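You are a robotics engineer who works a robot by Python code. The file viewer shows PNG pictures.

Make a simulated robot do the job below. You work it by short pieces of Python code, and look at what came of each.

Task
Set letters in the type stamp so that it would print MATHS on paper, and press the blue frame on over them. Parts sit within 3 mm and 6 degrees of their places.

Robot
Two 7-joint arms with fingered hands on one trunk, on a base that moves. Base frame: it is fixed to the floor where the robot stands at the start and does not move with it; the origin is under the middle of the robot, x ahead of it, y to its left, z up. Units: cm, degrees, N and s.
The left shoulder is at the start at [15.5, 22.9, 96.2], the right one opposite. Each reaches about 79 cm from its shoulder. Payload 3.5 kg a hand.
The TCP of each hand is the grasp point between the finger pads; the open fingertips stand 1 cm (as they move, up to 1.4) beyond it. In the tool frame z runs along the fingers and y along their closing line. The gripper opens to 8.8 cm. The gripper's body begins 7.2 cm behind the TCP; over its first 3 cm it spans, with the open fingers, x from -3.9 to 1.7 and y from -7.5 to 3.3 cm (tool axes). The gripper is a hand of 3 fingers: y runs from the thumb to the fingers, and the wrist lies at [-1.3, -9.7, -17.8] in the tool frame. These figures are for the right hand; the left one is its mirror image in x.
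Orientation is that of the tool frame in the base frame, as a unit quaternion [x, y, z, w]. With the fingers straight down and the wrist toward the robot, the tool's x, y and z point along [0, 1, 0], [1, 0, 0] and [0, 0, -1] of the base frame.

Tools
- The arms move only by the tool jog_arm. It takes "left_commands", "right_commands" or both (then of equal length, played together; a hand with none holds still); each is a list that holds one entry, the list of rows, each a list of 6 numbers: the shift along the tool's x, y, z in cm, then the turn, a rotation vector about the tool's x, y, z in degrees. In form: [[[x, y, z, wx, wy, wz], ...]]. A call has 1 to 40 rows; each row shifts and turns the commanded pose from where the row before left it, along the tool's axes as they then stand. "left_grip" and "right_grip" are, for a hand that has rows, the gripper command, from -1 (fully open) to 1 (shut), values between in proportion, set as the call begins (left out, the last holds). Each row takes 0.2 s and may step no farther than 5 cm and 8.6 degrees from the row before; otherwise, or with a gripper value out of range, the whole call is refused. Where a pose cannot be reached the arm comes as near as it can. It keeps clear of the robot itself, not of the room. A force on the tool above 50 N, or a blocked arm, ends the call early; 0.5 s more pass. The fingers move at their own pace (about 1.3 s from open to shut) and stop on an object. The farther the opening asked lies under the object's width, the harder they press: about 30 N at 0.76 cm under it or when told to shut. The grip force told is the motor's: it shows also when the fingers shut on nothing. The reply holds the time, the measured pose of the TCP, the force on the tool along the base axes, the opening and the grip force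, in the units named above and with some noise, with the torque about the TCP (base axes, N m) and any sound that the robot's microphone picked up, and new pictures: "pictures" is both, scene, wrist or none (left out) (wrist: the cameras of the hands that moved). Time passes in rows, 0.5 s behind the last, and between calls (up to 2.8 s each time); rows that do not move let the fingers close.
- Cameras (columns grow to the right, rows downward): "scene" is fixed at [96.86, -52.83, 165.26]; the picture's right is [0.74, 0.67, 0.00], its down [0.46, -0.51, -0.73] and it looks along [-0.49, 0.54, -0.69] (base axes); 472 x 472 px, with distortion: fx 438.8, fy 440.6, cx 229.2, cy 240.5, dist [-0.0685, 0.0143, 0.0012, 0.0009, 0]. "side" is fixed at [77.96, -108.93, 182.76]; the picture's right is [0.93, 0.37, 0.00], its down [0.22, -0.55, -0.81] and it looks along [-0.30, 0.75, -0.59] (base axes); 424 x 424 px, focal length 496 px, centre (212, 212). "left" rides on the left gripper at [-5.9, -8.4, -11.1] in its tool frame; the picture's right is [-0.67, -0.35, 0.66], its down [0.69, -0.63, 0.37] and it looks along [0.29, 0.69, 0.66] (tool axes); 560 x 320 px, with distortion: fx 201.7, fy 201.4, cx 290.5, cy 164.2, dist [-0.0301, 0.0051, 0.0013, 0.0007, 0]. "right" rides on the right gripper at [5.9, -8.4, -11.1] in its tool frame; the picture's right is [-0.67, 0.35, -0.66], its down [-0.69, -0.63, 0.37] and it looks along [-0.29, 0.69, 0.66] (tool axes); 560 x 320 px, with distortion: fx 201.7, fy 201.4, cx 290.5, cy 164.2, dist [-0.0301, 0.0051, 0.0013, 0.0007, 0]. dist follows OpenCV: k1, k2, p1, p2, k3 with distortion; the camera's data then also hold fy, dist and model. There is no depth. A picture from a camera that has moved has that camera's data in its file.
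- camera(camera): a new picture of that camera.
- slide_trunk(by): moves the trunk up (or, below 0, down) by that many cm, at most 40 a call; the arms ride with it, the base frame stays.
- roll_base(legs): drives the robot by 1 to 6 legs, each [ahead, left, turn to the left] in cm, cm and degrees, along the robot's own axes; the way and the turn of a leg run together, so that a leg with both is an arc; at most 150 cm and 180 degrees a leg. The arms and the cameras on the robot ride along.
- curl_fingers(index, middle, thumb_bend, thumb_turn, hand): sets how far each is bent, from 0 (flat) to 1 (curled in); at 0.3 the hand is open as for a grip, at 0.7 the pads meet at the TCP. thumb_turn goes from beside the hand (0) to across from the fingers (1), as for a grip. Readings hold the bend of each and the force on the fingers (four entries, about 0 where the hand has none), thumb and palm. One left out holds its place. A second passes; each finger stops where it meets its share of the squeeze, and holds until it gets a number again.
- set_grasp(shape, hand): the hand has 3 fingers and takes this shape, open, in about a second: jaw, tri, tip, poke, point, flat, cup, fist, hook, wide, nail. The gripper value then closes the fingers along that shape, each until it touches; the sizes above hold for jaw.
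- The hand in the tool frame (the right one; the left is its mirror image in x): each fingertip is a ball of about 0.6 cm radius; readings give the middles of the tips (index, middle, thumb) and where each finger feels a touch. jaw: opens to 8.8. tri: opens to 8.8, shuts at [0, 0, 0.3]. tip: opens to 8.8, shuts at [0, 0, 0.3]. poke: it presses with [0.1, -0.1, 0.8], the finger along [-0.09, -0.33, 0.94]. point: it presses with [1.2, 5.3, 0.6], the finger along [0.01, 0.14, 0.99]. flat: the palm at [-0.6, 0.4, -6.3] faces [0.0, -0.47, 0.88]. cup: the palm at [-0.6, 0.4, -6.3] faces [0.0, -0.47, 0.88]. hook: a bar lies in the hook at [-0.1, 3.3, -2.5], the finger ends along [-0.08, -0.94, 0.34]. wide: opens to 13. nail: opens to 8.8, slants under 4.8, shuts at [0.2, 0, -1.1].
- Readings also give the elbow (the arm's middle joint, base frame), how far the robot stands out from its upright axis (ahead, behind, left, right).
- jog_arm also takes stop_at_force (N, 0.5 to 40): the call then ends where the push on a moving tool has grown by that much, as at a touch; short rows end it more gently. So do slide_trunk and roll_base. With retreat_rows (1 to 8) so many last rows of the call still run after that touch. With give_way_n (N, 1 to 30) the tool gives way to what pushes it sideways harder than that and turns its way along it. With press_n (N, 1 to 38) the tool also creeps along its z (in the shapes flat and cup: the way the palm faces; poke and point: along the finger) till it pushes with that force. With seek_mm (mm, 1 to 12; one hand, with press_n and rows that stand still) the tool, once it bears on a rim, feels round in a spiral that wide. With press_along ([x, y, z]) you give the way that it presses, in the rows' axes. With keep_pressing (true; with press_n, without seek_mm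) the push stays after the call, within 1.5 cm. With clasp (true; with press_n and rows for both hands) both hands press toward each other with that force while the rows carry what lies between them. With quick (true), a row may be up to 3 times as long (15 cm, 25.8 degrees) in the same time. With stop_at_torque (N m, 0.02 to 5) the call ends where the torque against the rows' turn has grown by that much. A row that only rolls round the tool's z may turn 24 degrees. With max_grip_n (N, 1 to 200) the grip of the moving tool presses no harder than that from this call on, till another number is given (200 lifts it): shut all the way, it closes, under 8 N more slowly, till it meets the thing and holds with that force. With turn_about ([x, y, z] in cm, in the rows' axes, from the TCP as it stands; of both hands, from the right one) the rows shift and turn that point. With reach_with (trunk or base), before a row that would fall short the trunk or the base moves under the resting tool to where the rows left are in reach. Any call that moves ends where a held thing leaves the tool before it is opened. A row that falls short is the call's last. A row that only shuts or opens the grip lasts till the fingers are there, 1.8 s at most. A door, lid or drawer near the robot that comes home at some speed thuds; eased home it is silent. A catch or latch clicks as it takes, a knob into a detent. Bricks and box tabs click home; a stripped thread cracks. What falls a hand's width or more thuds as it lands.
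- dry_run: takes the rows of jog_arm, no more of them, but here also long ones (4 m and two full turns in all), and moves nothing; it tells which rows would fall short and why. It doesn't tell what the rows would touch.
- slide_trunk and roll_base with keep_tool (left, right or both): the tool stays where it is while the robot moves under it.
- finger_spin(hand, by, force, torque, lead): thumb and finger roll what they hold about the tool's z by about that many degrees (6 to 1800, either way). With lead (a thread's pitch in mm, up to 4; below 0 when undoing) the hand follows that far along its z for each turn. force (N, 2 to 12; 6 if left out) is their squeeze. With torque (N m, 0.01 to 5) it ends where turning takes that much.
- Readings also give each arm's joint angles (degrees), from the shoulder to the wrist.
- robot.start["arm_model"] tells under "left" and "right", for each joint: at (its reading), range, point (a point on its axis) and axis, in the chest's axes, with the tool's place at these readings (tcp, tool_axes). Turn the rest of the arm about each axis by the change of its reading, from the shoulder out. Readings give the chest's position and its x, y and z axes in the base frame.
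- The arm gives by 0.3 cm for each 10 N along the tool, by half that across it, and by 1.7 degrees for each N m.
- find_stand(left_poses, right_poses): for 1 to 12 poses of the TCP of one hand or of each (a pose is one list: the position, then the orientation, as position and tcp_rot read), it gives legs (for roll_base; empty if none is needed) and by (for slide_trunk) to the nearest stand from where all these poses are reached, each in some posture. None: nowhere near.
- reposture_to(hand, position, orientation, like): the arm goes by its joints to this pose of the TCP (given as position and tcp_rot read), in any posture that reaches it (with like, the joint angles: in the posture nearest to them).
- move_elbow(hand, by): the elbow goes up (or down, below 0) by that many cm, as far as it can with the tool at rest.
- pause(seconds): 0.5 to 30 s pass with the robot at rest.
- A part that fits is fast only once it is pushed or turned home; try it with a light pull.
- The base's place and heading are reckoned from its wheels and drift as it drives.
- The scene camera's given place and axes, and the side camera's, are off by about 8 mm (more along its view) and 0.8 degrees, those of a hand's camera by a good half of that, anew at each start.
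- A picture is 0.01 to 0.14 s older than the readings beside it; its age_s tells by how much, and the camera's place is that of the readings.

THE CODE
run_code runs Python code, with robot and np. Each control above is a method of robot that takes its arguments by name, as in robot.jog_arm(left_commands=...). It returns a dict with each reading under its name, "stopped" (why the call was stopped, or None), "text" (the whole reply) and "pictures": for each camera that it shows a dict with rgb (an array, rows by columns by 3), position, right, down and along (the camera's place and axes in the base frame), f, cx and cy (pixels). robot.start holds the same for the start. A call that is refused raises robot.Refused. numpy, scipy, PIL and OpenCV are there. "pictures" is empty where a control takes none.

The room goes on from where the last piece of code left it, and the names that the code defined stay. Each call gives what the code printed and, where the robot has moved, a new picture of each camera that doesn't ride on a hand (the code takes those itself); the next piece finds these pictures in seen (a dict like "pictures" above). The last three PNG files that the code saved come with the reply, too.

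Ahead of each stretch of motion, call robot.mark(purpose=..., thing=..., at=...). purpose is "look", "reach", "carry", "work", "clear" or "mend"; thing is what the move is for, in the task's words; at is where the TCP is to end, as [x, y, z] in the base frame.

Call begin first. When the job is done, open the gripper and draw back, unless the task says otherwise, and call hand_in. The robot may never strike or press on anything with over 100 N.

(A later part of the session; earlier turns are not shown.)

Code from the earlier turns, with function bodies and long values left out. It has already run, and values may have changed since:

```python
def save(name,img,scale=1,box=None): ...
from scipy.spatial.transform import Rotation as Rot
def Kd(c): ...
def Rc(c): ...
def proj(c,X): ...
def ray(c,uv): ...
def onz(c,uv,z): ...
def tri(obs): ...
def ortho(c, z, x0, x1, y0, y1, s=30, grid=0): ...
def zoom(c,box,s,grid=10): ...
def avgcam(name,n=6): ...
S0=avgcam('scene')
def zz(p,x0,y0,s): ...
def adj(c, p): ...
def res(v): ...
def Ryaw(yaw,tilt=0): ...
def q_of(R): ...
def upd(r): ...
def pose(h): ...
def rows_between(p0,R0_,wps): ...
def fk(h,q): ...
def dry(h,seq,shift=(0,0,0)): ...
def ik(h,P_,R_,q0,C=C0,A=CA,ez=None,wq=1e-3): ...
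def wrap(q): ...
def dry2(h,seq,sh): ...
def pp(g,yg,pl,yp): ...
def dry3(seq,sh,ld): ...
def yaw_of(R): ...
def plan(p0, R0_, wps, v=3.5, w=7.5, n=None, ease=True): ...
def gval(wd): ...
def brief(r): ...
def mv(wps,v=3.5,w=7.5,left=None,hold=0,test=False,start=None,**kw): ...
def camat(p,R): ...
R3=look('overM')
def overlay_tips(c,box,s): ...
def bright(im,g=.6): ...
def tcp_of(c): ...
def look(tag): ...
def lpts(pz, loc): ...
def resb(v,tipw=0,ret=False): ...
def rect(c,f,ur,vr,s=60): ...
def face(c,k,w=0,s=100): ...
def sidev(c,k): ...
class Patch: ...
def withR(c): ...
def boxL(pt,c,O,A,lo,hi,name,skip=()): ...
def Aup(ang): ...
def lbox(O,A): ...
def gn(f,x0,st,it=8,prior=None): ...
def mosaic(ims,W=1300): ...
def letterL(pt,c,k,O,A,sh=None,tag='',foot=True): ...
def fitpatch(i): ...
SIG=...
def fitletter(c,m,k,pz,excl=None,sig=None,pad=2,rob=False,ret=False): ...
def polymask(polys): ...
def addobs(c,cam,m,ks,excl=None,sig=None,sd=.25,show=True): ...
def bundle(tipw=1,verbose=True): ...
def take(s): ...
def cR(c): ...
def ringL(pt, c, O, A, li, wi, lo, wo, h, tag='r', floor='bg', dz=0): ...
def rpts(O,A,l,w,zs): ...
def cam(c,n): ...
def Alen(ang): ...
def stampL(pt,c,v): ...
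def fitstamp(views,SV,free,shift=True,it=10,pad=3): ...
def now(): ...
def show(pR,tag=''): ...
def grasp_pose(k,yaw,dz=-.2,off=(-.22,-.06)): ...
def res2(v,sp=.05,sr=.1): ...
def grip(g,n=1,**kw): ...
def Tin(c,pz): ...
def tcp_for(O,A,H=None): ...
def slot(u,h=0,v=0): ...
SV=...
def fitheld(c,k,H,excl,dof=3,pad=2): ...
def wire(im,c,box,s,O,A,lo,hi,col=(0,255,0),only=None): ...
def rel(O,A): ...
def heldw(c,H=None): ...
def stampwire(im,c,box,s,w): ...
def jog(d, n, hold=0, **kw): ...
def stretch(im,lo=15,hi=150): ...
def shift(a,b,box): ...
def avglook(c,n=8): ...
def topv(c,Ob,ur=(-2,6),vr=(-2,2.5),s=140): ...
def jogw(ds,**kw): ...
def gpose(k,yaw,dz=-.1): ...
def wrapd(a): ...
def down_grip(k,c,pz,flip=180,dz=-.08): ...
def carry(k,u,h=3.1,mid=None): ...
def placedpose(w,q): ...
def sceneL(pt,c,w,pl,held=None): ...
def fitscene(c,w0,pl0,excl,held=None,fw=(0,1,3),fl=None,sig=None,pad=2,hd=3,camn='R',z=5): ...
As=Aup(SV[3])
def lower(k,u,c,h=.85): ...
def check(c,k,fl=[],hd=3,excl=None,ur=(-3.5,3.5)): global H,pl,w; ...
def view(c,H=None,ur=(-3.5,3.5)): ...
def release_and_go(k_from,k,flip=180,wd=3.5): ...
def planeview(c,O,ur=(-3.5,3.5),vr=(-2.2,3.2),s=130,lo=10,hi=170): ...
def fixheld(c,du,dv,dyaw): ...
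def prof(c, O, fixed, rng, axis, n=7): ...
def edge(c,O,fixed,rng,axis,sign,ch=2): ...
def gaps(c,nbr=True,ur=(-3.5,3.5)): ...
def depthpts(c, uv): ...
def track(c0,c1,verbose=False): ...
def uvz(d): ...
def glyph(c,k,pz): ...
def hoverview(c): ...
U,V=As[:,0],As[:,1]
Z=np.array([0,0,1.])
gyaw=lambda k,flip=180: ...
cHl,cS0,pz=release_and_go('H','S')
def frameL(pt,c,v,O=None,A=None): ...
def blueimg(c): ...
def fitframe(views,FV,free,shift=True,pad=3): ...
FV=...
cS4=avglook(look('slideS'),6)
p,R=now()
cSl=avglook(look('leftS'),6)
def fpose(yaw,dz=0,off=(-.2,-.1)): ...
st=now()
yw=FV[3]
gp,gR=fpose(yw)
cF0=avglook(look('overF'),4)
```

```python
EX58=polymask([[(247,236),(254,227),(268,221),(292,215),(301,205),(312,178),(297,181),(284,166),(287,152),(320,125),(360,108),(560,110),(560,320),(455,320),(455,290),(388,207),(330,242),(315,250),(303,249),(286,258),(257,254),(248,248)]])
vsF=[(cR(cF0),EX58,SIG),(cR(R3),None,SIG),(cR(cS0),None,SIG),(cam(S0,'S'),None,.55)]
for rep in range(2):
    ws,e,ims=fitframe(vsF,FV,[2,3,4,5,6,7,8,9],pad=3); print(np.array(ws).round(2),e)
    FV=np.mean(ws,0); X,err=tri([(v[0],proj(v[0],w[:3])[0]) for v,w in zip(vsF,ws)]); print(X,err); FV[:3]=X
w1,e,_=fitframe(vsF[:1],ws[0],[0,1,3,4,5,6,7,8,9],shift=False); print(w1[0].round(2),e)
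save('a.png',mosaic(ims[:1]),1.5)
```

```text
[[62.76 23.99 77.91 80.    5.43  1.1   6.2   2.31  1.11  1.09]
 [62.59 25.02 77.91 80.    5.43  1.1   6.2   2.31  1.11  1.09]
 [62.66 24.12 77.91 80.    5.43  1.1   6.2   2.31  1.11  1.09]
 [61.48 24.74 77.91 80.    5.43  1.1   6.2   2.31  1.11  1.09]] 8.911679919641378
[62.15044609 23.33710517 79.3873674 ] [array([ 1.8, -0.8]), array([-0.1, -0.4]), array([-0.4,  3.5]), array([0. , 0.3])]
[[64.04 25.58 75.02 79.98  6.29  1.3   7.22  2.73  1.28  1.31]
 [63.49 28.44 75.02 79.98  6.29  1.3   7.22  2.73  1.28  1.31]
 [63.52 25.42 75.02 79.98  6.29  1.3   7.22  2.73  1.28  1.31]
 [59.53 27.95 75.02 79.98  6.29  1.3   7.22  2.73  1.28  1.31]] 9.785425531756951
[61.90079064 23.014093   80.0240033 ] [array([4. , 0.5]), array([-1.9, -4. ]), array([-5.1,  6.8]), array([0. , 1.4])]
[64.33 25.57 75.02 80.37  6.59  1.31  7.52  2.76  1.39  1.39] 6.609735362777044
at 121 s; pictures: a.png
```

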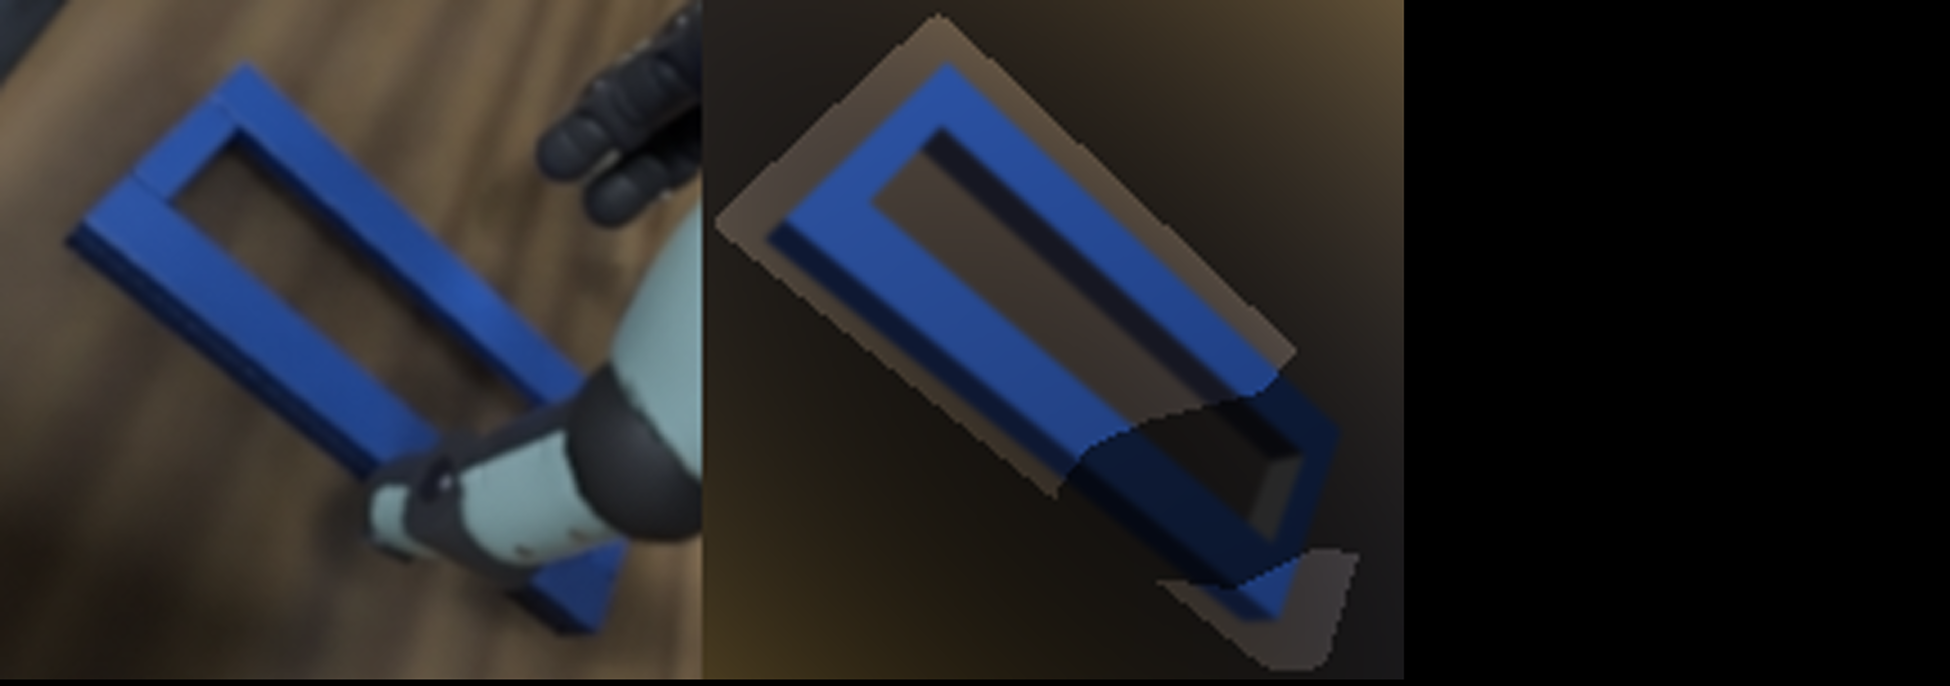

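```python
FV=np.array([62.2,23.4,79.2,80.3,5.08,1.01,5.8,2.12,1.05,.6])
for rep in range(2):
    w1,e,ims=fitframe(vsF[:1],FV,[0,1,3,4,5,6,7,8],shift=False); FV=w1[0]; print(FV.round(2),e)
for v in vsF[1:]:
    w2,e,_=fitframe([v],FV,[0,1,3],shift=False); w2,e,_=fitframe([v],w2[0],[0,1,3],shift=False); print(w2[0][:4].round(2),e)
save('a.png',mosaic(ims),1.3)
```

```text
[62.27 23.29 79.2  80.39  5.13  0.99  5.83  2.12  1.16  0.6 ] 7.668590786846335
[62.26 23.29 79.2  80.4   5.12  0.98  5.82  2.11  1.06  0.6 ] 7.706692141309731
[62.21 23.49 79.2  79.82] 10.413084940642669
[62.19 23.54 79.2  80.08] 10.575364174259972
[62.23 23.47 79.2  79.61] 11.217153862402483
at 121 s; pictures: a.png
```

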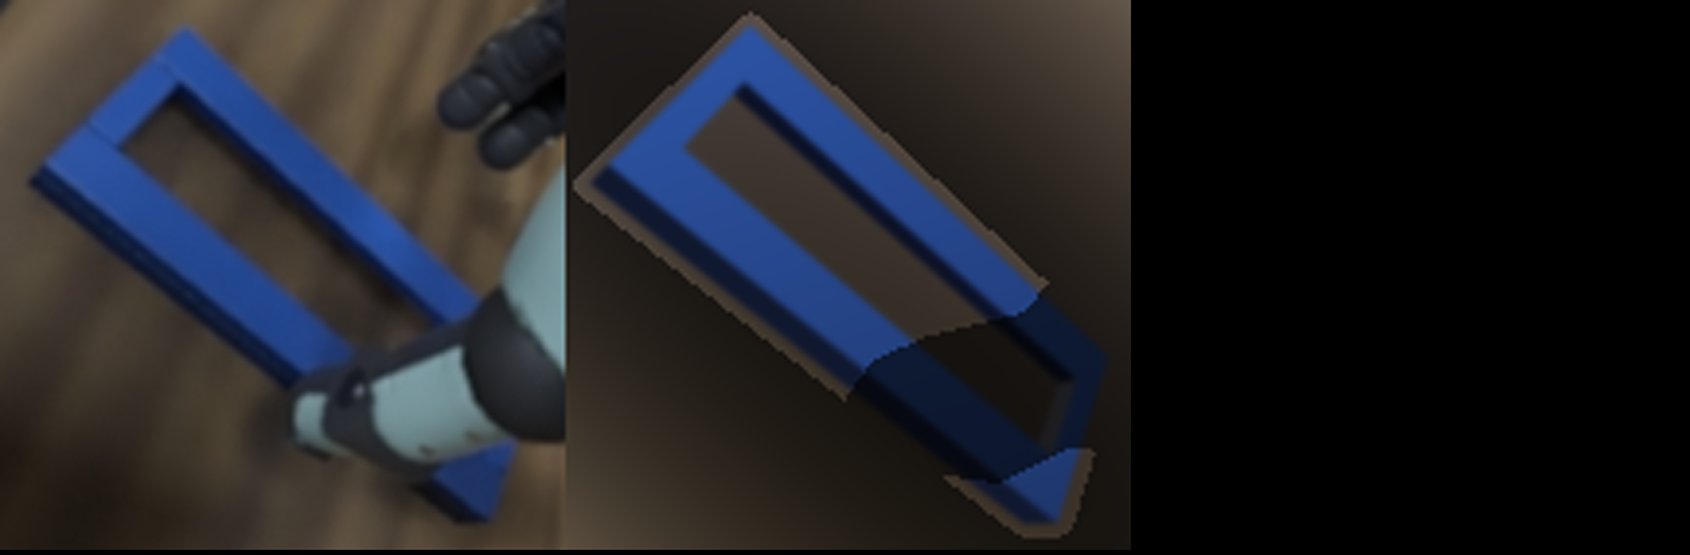

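```python
FV[:2]=[62.25,23.35]; gp,gR=fpose(80.1,dz=-.15)
r=mv([(gp,gR)],v=.45,start=cF0['tcp'],stop_at_force=2.5)
cF1=avglook(look('atF'),4); show(cF1['tcp'],'got')
w1,e,ims=fitframe([(cR(cF1),EX58,SIG)],FV,[0,1,2,3],shift=False); print(w1[0].round(2),e); p,R=cF1['tcp']; print('in tool',(R.T@(w1[0][:3]-p)).round(2))
save('a.png',bright(overlay_tips(cR(cF1),(190,100,370,290),5),.8))
```

```text
t 122.9 stopped None p [61.95 23.64 78.93] yaw 80.24 tilt [0.12 0.1 ] F [0.2, -0.5, 1.1] T [0.05, 0.01, 0.02] w 5.84 gf 0.0
  q [122.6, 24.2, -79.1, 104.3, -118.6, 60.3, -162.8] elbow [66.08, -14.68, 99.69] chest [30.51, 4.74, 94.85] tips [[0.44, 3.49, 0.34], [-0.92, 3.6, 0.27], [-0.04, -3.58, 0.34]] ff [0.0, 0.7, 0.1, 0.1, 0.0, 0.0]
  > right_touch: [-, [-0.72, 3.54, 0.92], -]
  > right joints allow a turn about the tool's z of: [60.0, 0.0]
got [62.09 23.67 79.  ] yaw 80.08 tilt [0.18 0.12]
[62.29 23.42 79.15 80.16  5.12  0.98  5.82  2.11  1.06  0.6 ] 10.274840943736887
in tool [-0.24 -0.21 -0.15]
at 123 s; pictures: scene, side, a.png
```

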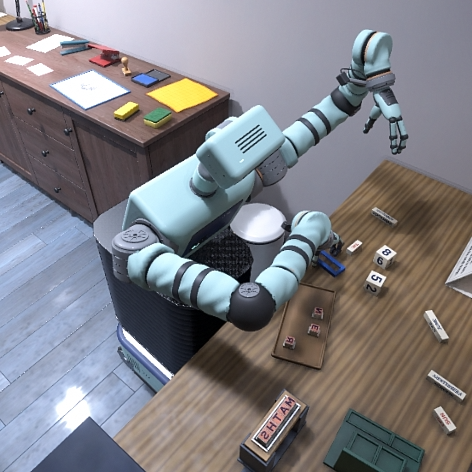

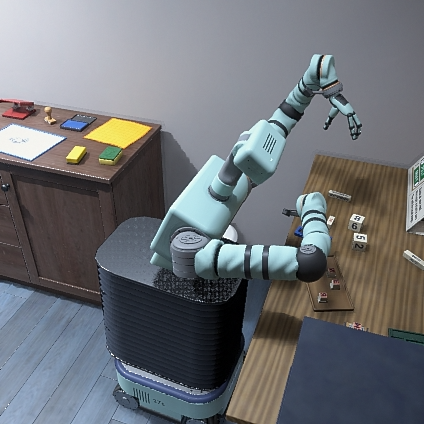

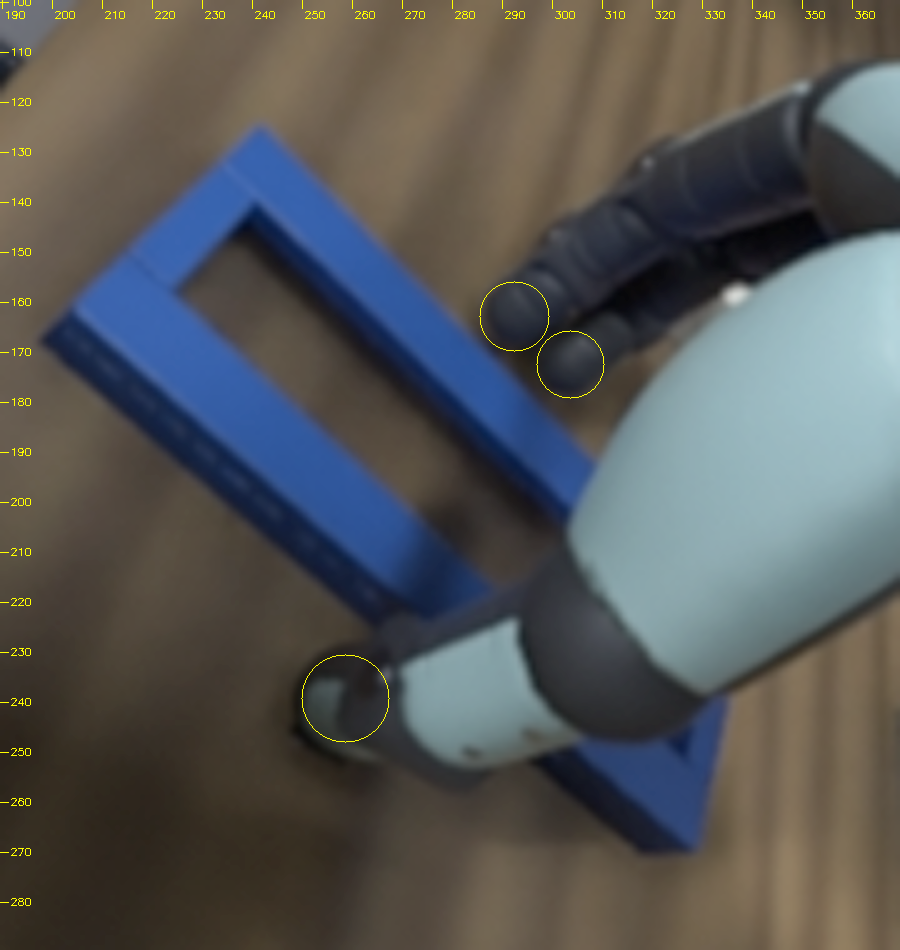

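```python
r=jogw([Z*.1,np.zeros(3),np.zeros(3)],right_grip=1,max_grip_n=16)
cF2=avglook(look('gripF'),4); show(cF2['tcp'],'got')
save('a.png',bright(overlay_tips(cR(cF2),(190,100,370,290),5),.8))
```

```text
t 124.0 stopped None p [61.94 23.67 79.04] yaw 80.24 tilt [0.01 0.11] F [-0.1, -0.3, -1.5] T [0.03, 0.02, 0.01] w 3.96 gf 5.4
  q [122.7, 24.3, -79.0, 104.4, -118.5, 60.4, -162.9] elbow [66.11, -14.46, 99.79] chest [30.51, 4.74, 94.85] tips [[0.58, 2.27, 0.32], [-0.92, 2.4, 0.35], [0.02, -2.94, 0.23]] ff [1.2, 1.2, 0.1, 0.0, 2.0, 0.1]
  > left_mean force: [0.08, -0.29, 0.12]
  > right_mean force: [-0.03, -0.16, -0.05]
  > right_touch: [[0.56, 1.9, 0.33], [-0.85, 1.85, 0.36], [-0.01, -2.38, 0.31]]
  > right joints allow a turn about the tool's z of: [60.0, 0.0]
got [62.08 23.77 79.04] yaw 80.17 tilt [0.22 0.08]
at 124 s; pictures: scene, side, a.png
```

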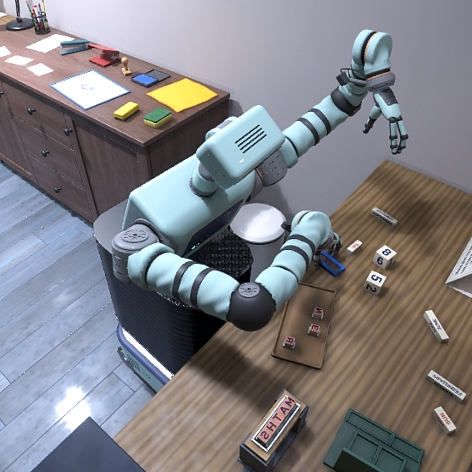

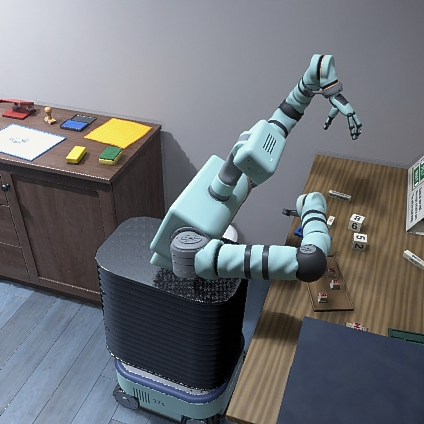

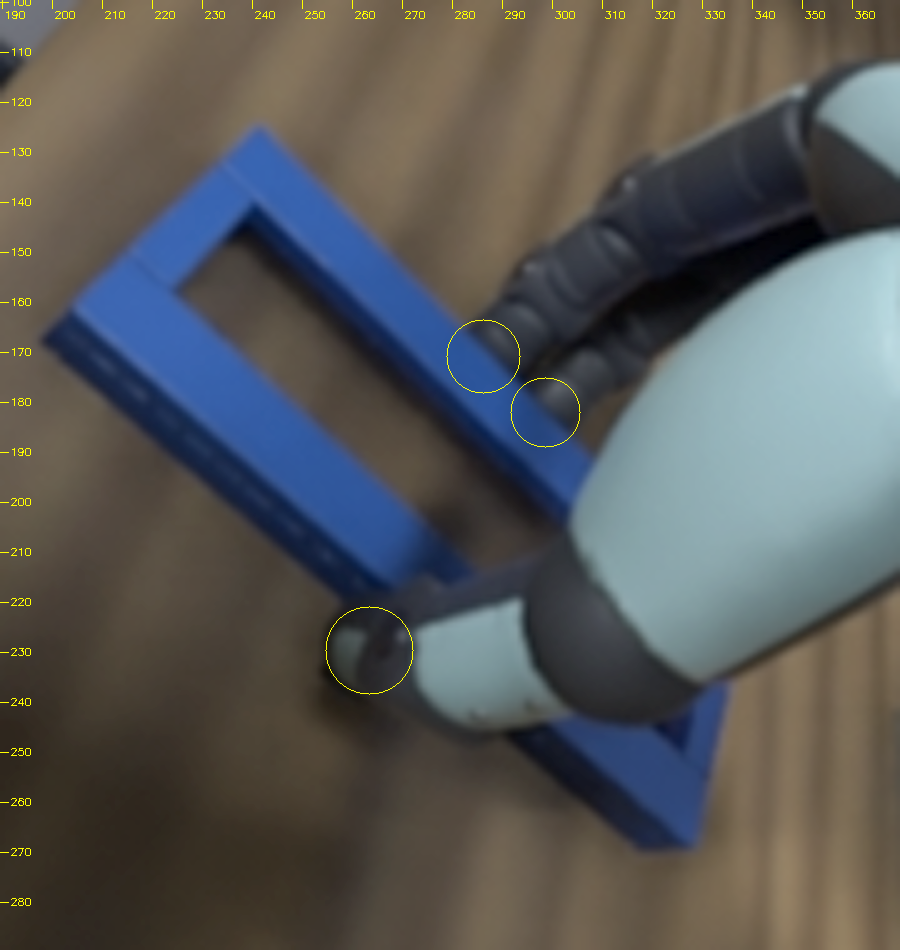

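```python
FV[7]=2.12
p,R=cF2['tcp']; HF=(np.array([-.24,-.22,-.11]),R.T@Aup(80.15))
def fslot(h,u=0,v=0): return SV[:3]+U*u+V*v+[0,0,h+FV[8]],Aup(SV[3])   # h: skirt's lower edge over the rim's top
tp,tR=tcp_for(*fslot(3.0),H=HF); show((tp,tR),'hover')
robot.mark(purpose='carry',thing='blue frame',at=(tp-[0,0,3.5]).round(1).tolist())
wps=[(p+[0,0,3],R),([69,6,91.5],Ryaw(47)),([78.5,-16,93],Ryaw(10)),(tp,tR)]
out=plan(p,R,wps); rows=[[0.]*6]*2+rows_between(p,R,out)+[[0.]*6]
print(robot.dry_run(right_commands=[rows])['text'])
r=upd(robot.jog_arm(right_commands=[rows])); brief(r)
cF3=avglook(look('hoverF'),6); show(cF3['tcp'],'got')
save('a.png',bright(zoom(cF3,(180,100,360,300),5),.8))
```

```text
hover [ 81.51 -23.35  90.97] yaw 2.82 tilt [ 0.13 -0.19]
every row is in reach
right fingertips at the last pose, as now bent (base frame): [[83.9, -22.8, 90.6], [84.1, -24.2, 90.6], [78.7, -23.6, 90.6]]
t 129.0 stopped None p [ 81.63 -23.41  90.97] yaw 3.08 tilt [-0.23 -0.41] F [0.6, 0.5, -0.7] T [-0.01, -0.02, -0.02] w 3.46 gf 16.1
  q [123.4, 91.9, -79.5, 110.0, -119.3, 83.1, -157.5] elbow [50.17, -43.39, 105.04] chest [30.6, 4.64, 94.8] tips [[0.58, 2.27, 0.32], [-0.92, 2.28, 0.28], [0.05, -2.58, 0.31]] ff [9.6, 4.8, 0.1, 0.0, 14.7, 0.0]
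  > right_touch: [[0.52, 2.0, 0.29], [-0.93, 1.87, 0.38], [0.01, -2.28, 0.37]]
  > right joints allow a turn about the tool's z of: [160.0, -10.0]
got [ 81.69 -23.46  90.96] yaw 3.18 tilt [-0.08 -0.49]
at 129 s; pictures: scene, side, a.png
```

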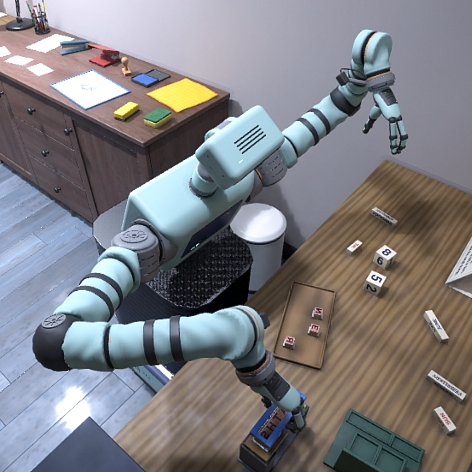

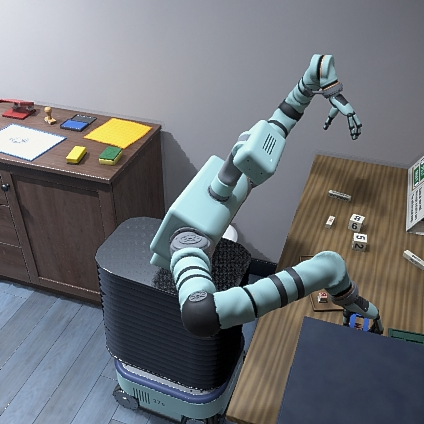

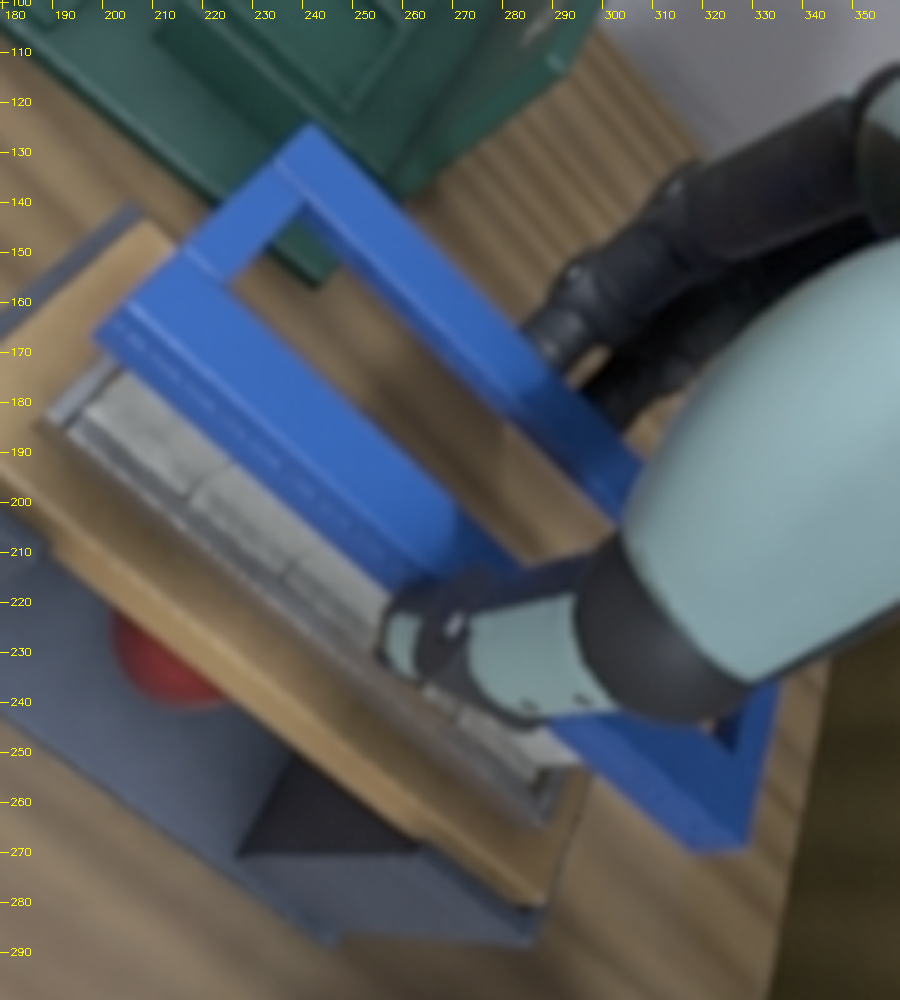

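```python
EXF=polymask([[(253,226),(258,216),(272,211),(293,208),(302,202),(306,190),(282,165),(290,150),(320,125),(360,108),(560,110),(560,320),(455,320),(455,290),(388,207),(330,239),(315,247),(300,245),(284,247),(262,239),(255,234)]])
def fitheldF(c,H,dof=6,excl=EXF):
    ca=cR(c); p,R=c['tcp']; o,a=H
    def ps(x):
        x=np.r_[x,np.zeros(6-len(x))]
        return o+np.array([x[0],x[1],x[5]]),Rot.from_rotvec(np.radians([x[3],x[4],x[2]])).as_matrix()@a
    cb=blueimg(ca); pt=Patch(cb,rpts(p+R@o,R@a,FV[6],FV[7],(0,-FV[8])),pad=2,excl=excl,sig=SIG)
    def Lf(x): oo,aa=ps(x); return frameL(pt,ca,FV,p+R@oo,R@aa)
    x=np.zeros(dof); st=np.array([.02,.02,.2,.5,.2,.02])[:dof]; G=('Fo21',)
    for rep in range(2):
        pt.reweight(Lf(x),k=12,grad=G); x,r,J=gn(lambda x:pt.solve(Lf(x),grad=G).ravel(),x,st,it=6)
    return ps(x),x,pt.pic(Lf(x),4,grad=G)
def frel(c,H):
    O,A=heldw(c,H); B=As.T@A; d=As.T@(O-A[:,2]*FV[8]-SV[:3])
    print('skirt u,v,h',d.round(2),'yaw %.2f'%np.degrees(np.arctan2(B[1,0],B[0,0])),'right end up %.2f deg'%np.degrees(B[2,0]),'far side up %.2f deg'%np.degrees(B[2,1]))
for c in(cF2,cF3):
    for dof in(3,5,6):
        H,x,im=fitheldF(c,HF,dof); print(c['tag'],x.round(2))
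        if c is cF3: frel(c,H)
O,A=heldw(cF3,HF); 
a=planeview(cF3,[SV[0],SV[1],O[2]],(-6.5,6.5),(-3,3),100,0,220); b=planeview(cF3,SV[:3],(-6.5,6.5),(-3,1),100)
save('a.png',np.vstack([a,b])); save('b.png',im)
```

```text
gripF [ 0.01  0.09 -0.48]
gripF [ 0.01  0.09 -0.42 -0.47 -0.15]
gripF [-0.    0.18  0.29 -1.31 -1.18  0.13]
hoverF [-0.    0.1  -0.15]
skirt u,v,h [0.12 0.28 3.  ] yaw 0.51 right end up 0.29 deg far side up -0.23 deg
hoverF [ 0.    0.11  0.1  -0.03 -0.45]
skirt u,v,h [0.13 0.28 3.  ] yaw 0.25 right end up 0.74 deg far side up -0.20 deg
hoverF [-0.01  0.19  0.74 -0.52 -1.53  0.12]
skirt u,v,h [0.16 0.37 2.88] yaw -0.39 right end up 1.82 deg far side up 0.31 deg
at 129 s; pictures: a.png, b.png
```

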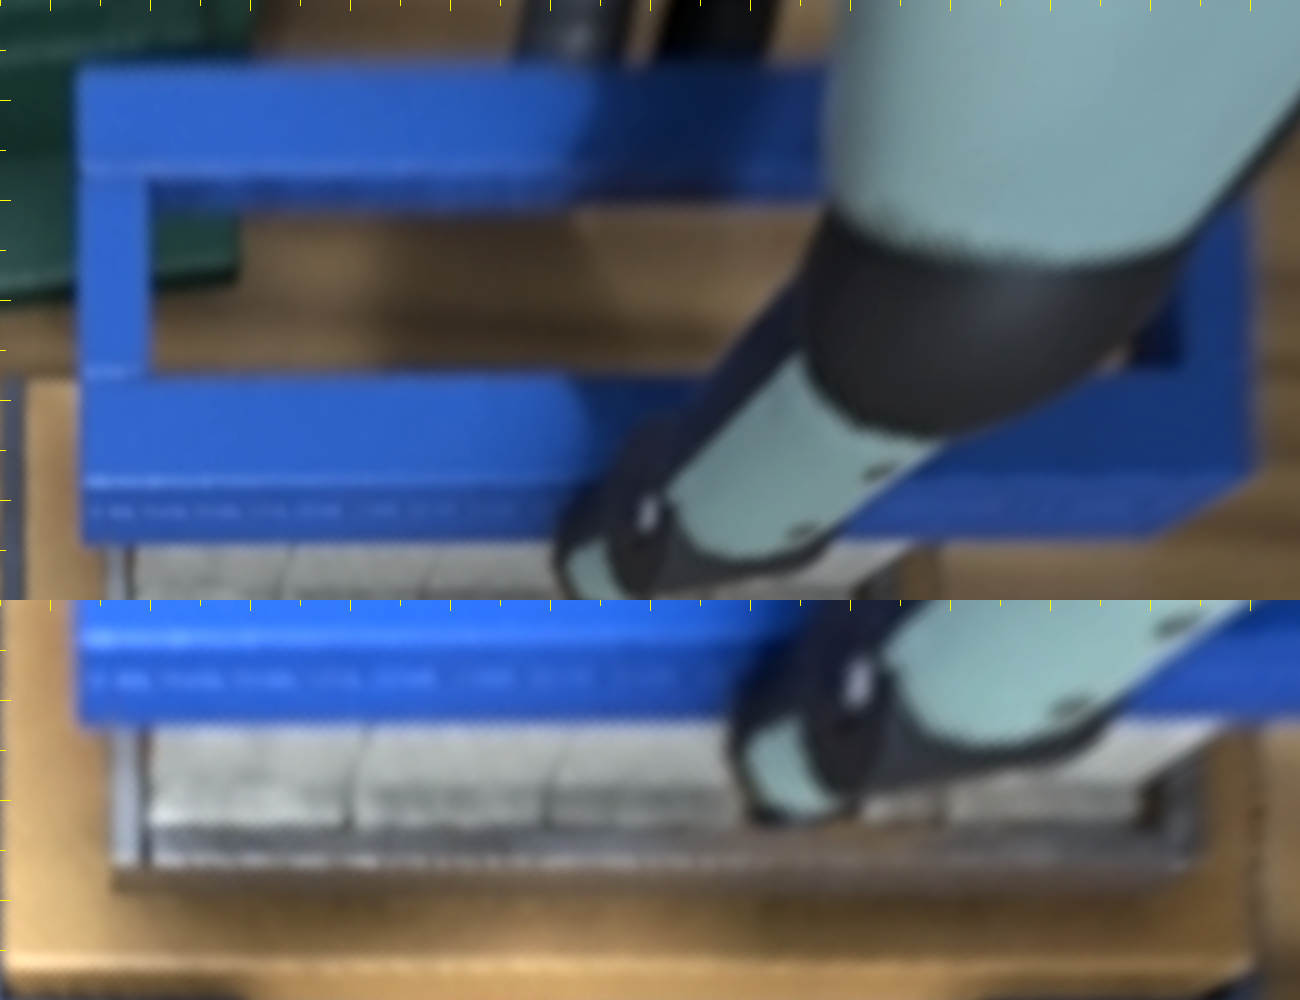

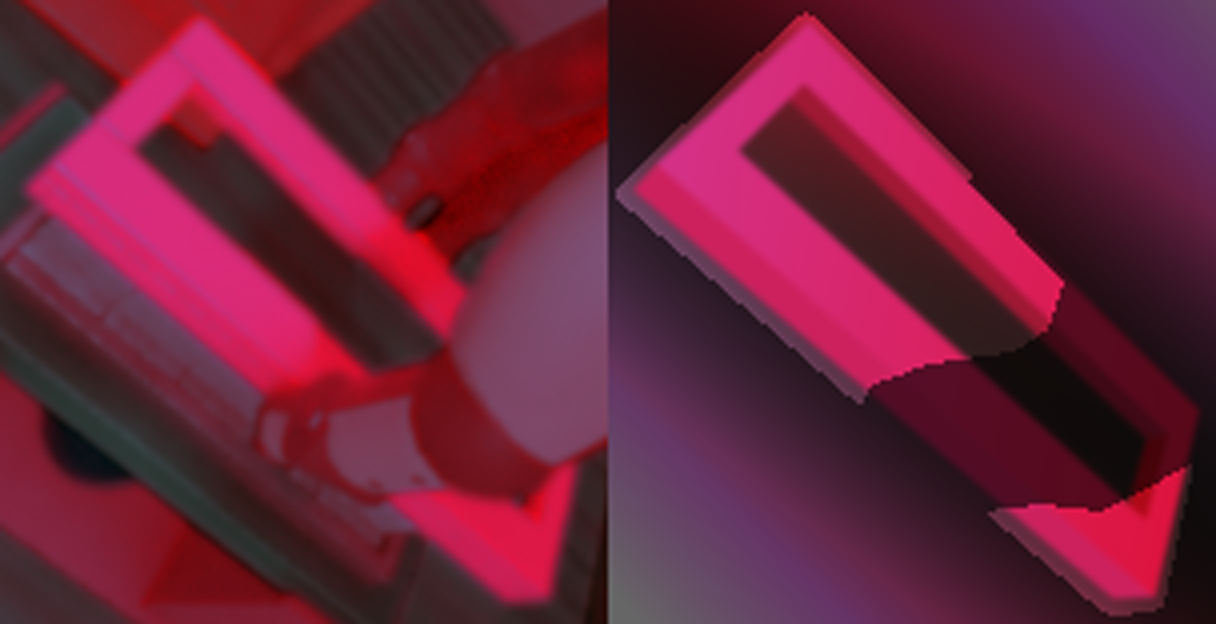

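```python
HF=(HF[0]+[-.02,.09,0],HF[1]); frel(cF3,HF)
tp,tR=tcp_for(*fslot(1.3,.03,.02),H=HF); show((tp,tR),'aim')
r=mv([(tp,tR)],v=.6,start=cF3['tcp'],stop_at_force=3,hold=1)
cF4=avglook(look('nearF'),6); show(cF4['tcp'],'got'); frel(cF4,HF)
def fviews(c):
    O,A=heldw(c,HF)
    a=planeview(c,[SV[0],SV[1],O[2]],(-6.5,6.5),(-3,3),100,0,220); b=planeview(c,SV[:3],(-6.5,6.5),(-3,0),100)
    save('a.png',np.vstack([a,b])); s_=robot.camera(camera='scene')['pictures']['scene']; save('b.png',bright(zoom(s_,(235,380,320,465),10),.8))
fviews(cF4)
```

```text
skirt u,v,h [0.14 0.26 3.  ] yaw 0.35 right end up 0.29 deg far side up -0.23 deg
aim [ 81.44 -23.36  89.27] yaw 2.82 tilt [ 0.13 -0.19]
t 130.3 stopped None p [ 81.41 -23.18  89.2 ] yaw 2.59 tilt [ 0.17 -0.16] F [0.0, -0.4, 0.3] T [-0.02, 0.0, -0.01] w 3.46 gf 15.8
  q [121.1, 92.5, -79.7, 112.5, -120.7, 80.5, -153.8] elbow [50.24, -43.95, 104.29] chest [30.6, 4.64, 94.8] tips [[0.55, 2.2, 0.38], [-0.92, 2.28, 0.28], [0.05, -2.58, 0.31]] ff [9.7, 5.1, 0.1, 0.1, 14.7, 0.0]
  > right_touch: [[0.47, 1.93, 0.35], [-0.84, 1.94, 0.29], [-0.03, -2.33, 0.35]]
  > right joints allow a turn about the tool's z of: [330.0, -10.0]
got [ 81.32 -23.28  89.27] yaw 2.53 tilt [ 0.3 -0.1]
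skirt u,v,h [-0.06 -0.09  1.3 ] yaw -0.29 right end up -0.09 deg far side up 0.18 deg
at 130 s; pictures: scene, side, a.png, b.png
```

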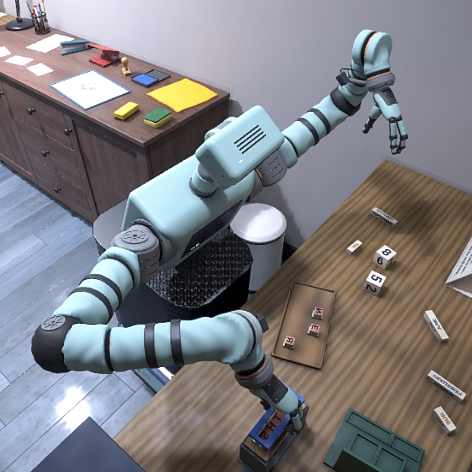

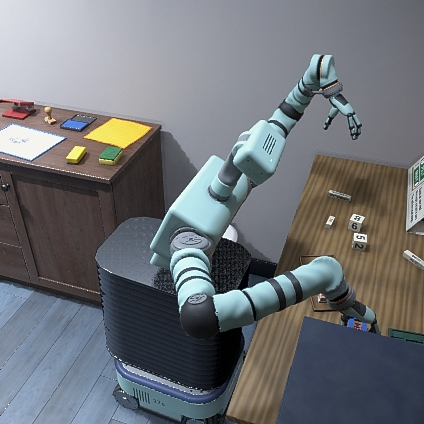

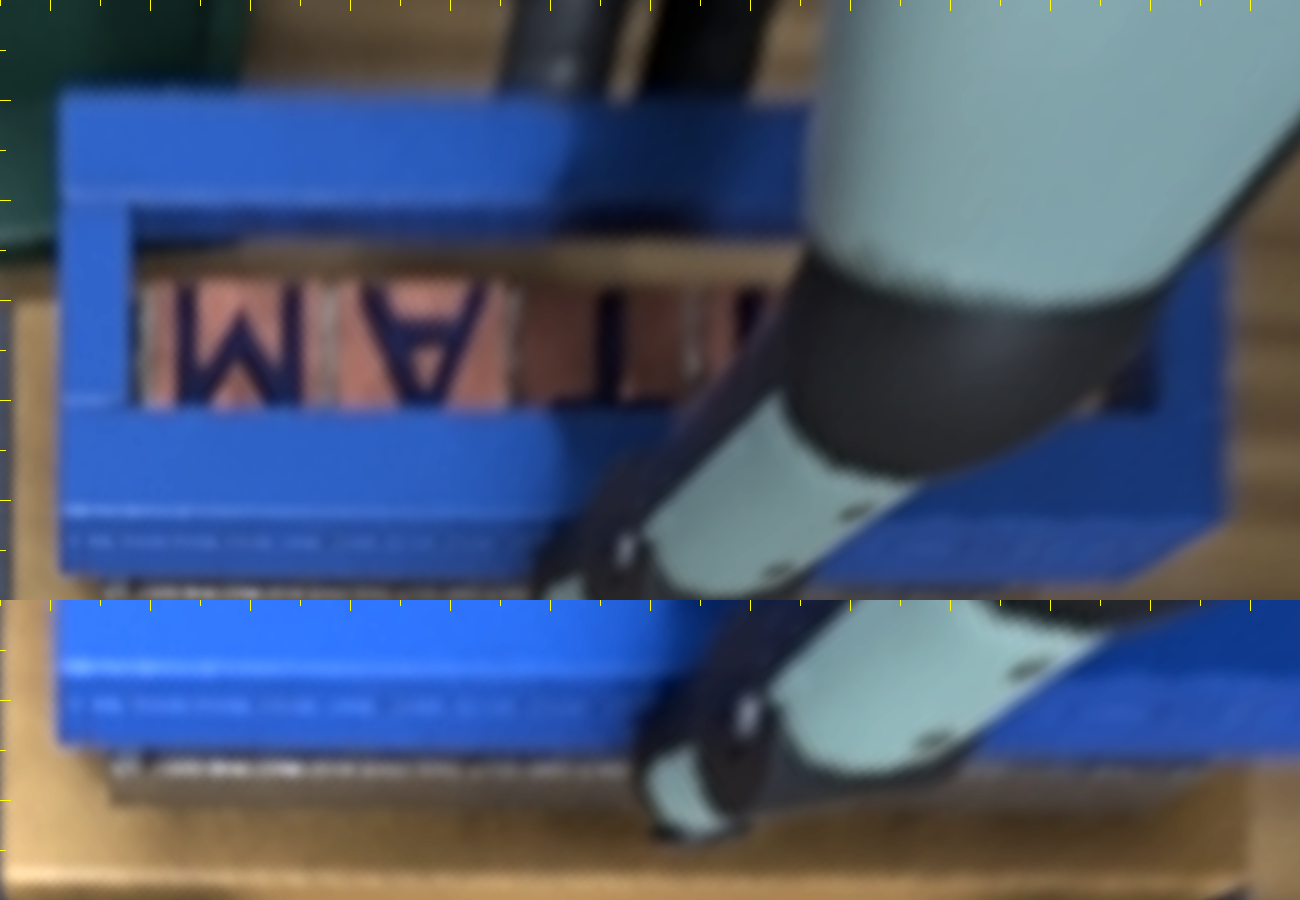

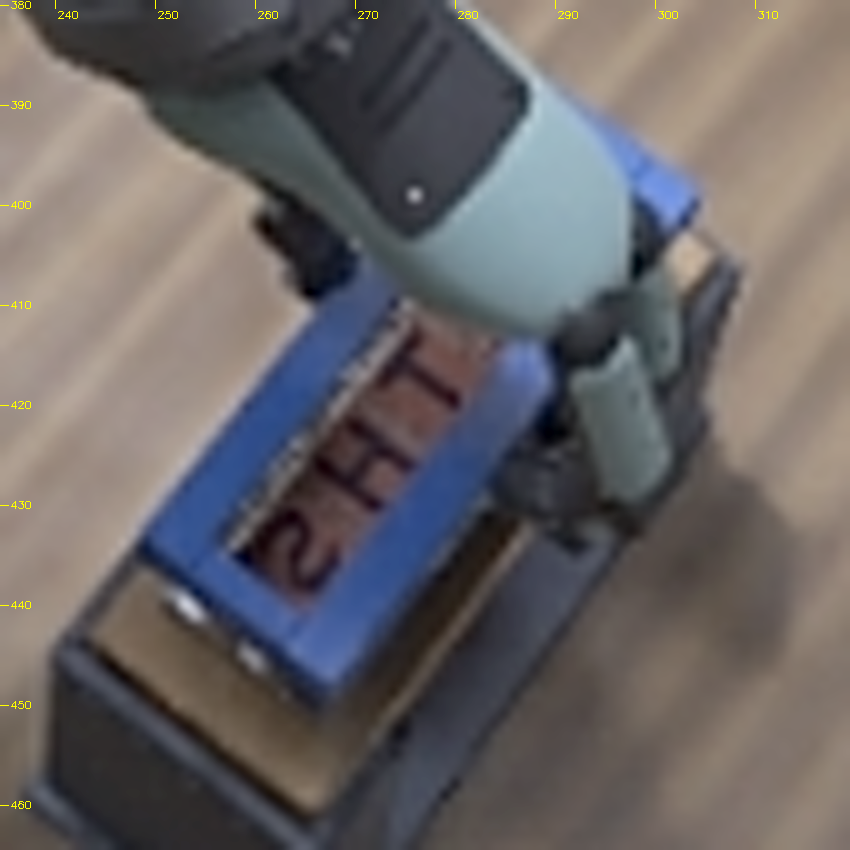

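```python
p,R=now(); row=(R.T@(V*.03+U*.03)).tolist()+[0,0,-.5]
r=upd(robot.jog_arm(right_commands=[[row]+[[0.]*6]*15],press_n=4)); brief(r)
cF5=avglook(look('onF'),6); show(cF5['tcp'],'got'); frel(cF5,HF); fviews(cF5)
```

```text
t 133.8 stopped None p [ 81.44 -23.36  87.41] yaw 3.16 tilt [0.16 0.  ] F [1.0, -1.4, 1.6] T [0.01, -0.04, -0.06] w 3.47 gf 15.5
  q [118.6, 92.9, -80.1, 113.8, -121.6, 77.6, -151.9] elbow [50.16, -44.11, 103.92] chest [30.61, 4.63, 94.8] tips [[0.43, 2.33, 0.25], [-0.92, 2.28, 0.28], [0.05, -2.58, 0.31]] ff [10.2, 5.7, 0.0, 0.0, 14.9, 0.1]
  > left_mean force: [0.06, -0.08, -0.05]
  > right_mean force: [0.68, -0.22, 0.41]
  > right_touch: [[0.48, 1.97, 0.28], [-0.84, 1.95, 0.39], [-0.01, -2.28, 0.26]]
  > right joints allow a turn about the tool's z of: [330.0, -10.0]
got [ 81.4  -23.36  87.35] yaw 3.05 tilt [ 0.25 -0.14]
skirt u,v,h [ 0.02 -0.01 -0.62] yaw 0.23 right end up -0.05 deg far side up 0.12 deg
at 134 s; pictures: scene, side, a.png, b.png
```

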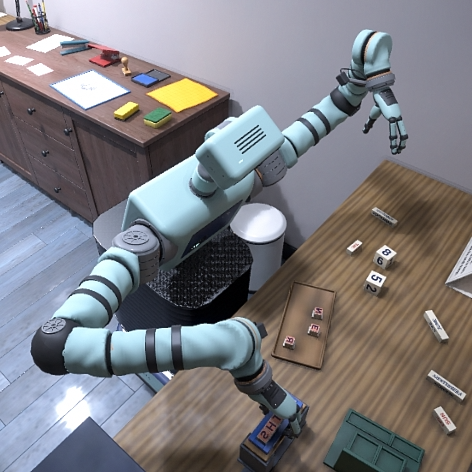

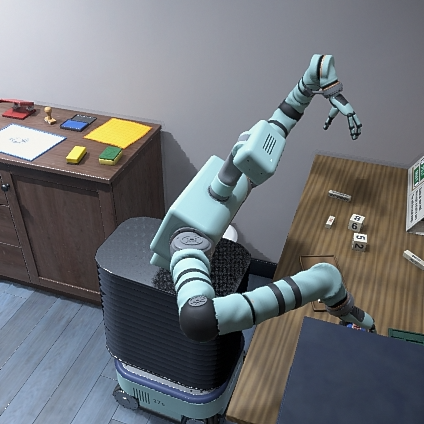

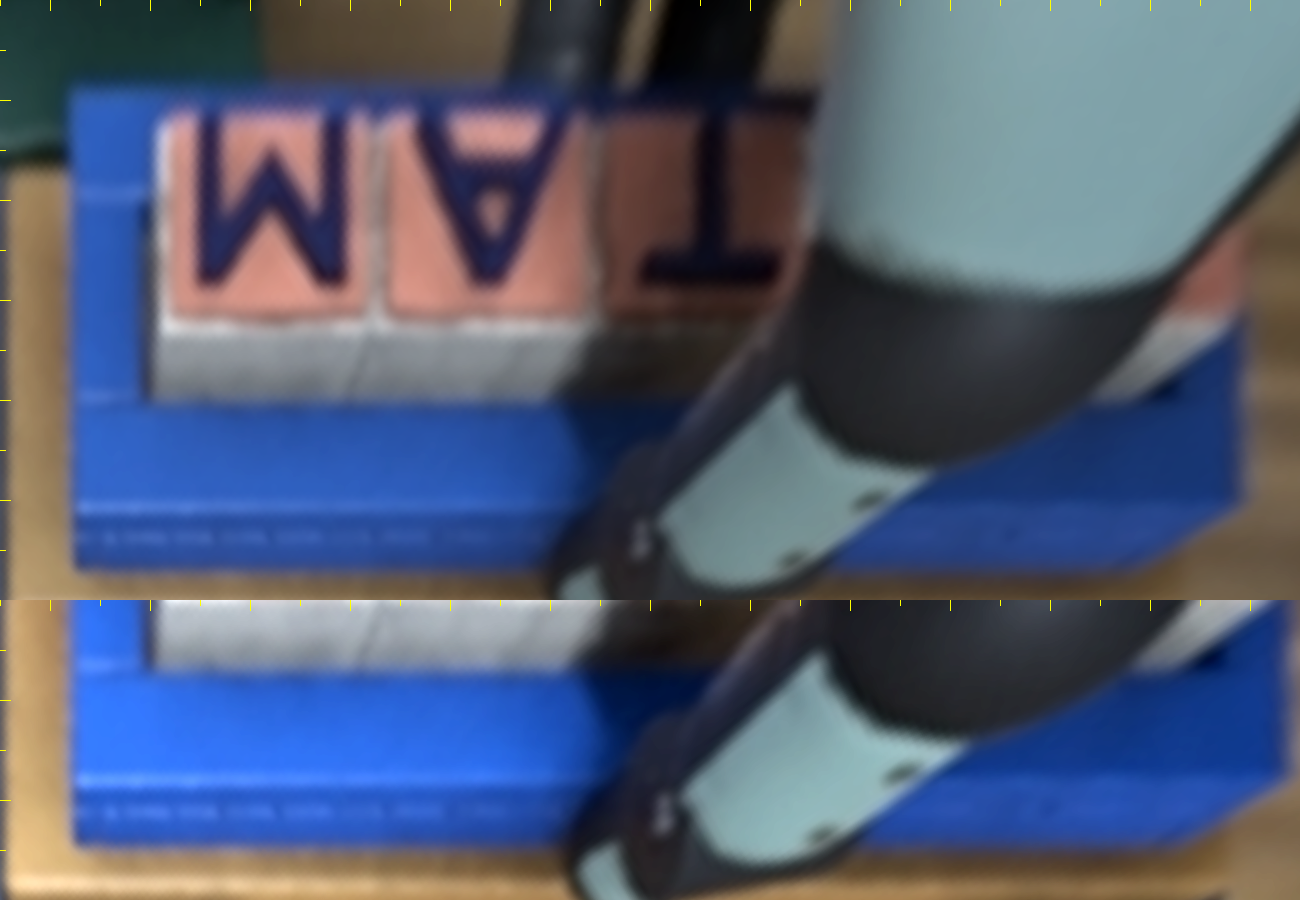

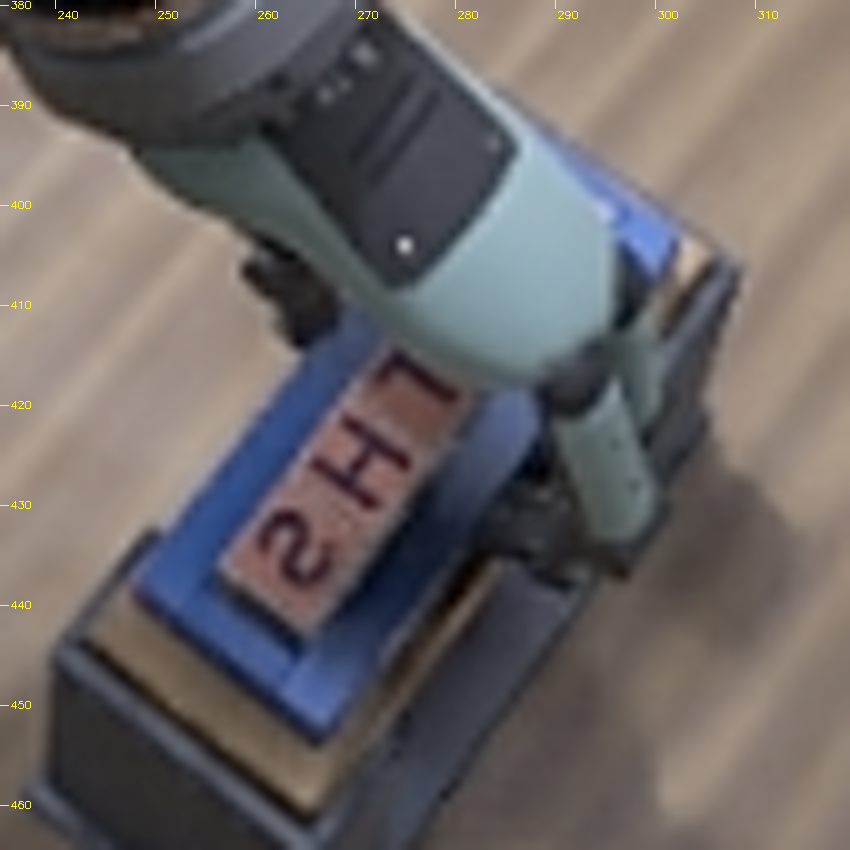

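```python
robot.mark(purpose='work',thing='blue frame',at=[81.4,-23.4,87.2])
r=upd(robot.jog_arm(right_commands=[[[0.]*6]*8],press_n=20,max_grip_n=30)); brief(r)
cF6=avglook(look('pressF'),6); show(cF6['tcp'],'got'); frel(cF6,HF); fviews(cF6)
v,e,n=track(cF5,cF6); print('pictures',uvz(cF6['tcp'][0]+v[:3]-cF5['tcp'][0]),v[3:].round(2),e)
H,x,im=fitheldF(cF6,HF,5); print(x.round(2)); print([k for k in r if 'sound' in k])
```

```text
t 135.7 stopped None p [ 81.47 -23.28  87.03] yaw 2.92 tilt [ 0.81 -0.14] F [1.8, -2.9, 18.6] T [0.01, -0.06, -0.11] w 3.09 gf 29.9
  q [117.8, 92.7, -80.0, 113.8, -122.3, 76.6, -151.0] elbow [50.03, -44.32, 103.94] chest [30.32, 4.77, 94.93] tips [[0.5, 2.26, 0.36], [-0.92, 2.28, 0.28], [0.03, -2.58, 0.26]] ff [22.6, 11.8, 0.0, 0.0, 31.5, 0.0]
  > left_mean force: [-0.01, 0.19, -0.11]
  > right_mean force: [1.33, -2.48, 16.05]
  > right_touch: [[0.5, 1.99, 0.41], [-0.91, 2.04, 0.26], [-0.06, -2.25, 0.2]]
  > right joints allow a turn about the tool's z of: [330.0, -10.0]
  > heard: snap
got [ 81.45 -23.26  87.13] yaw 2.79 tilt [ 0.75 -0.13]
skirt u,v,h [-0.08  0.05 -0.84] yaw -0.03 right end up -0.03 deg far side up 0.62 deg
pictures [-0.03  0.04 -0.25] [-0.01 -0.    0.1 ] 0.15675192072309585
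[-0.13  0.13  0.71  6.72 -0.84]
[]
at 136 s; pictures: scene, side, a.png, b.png
```

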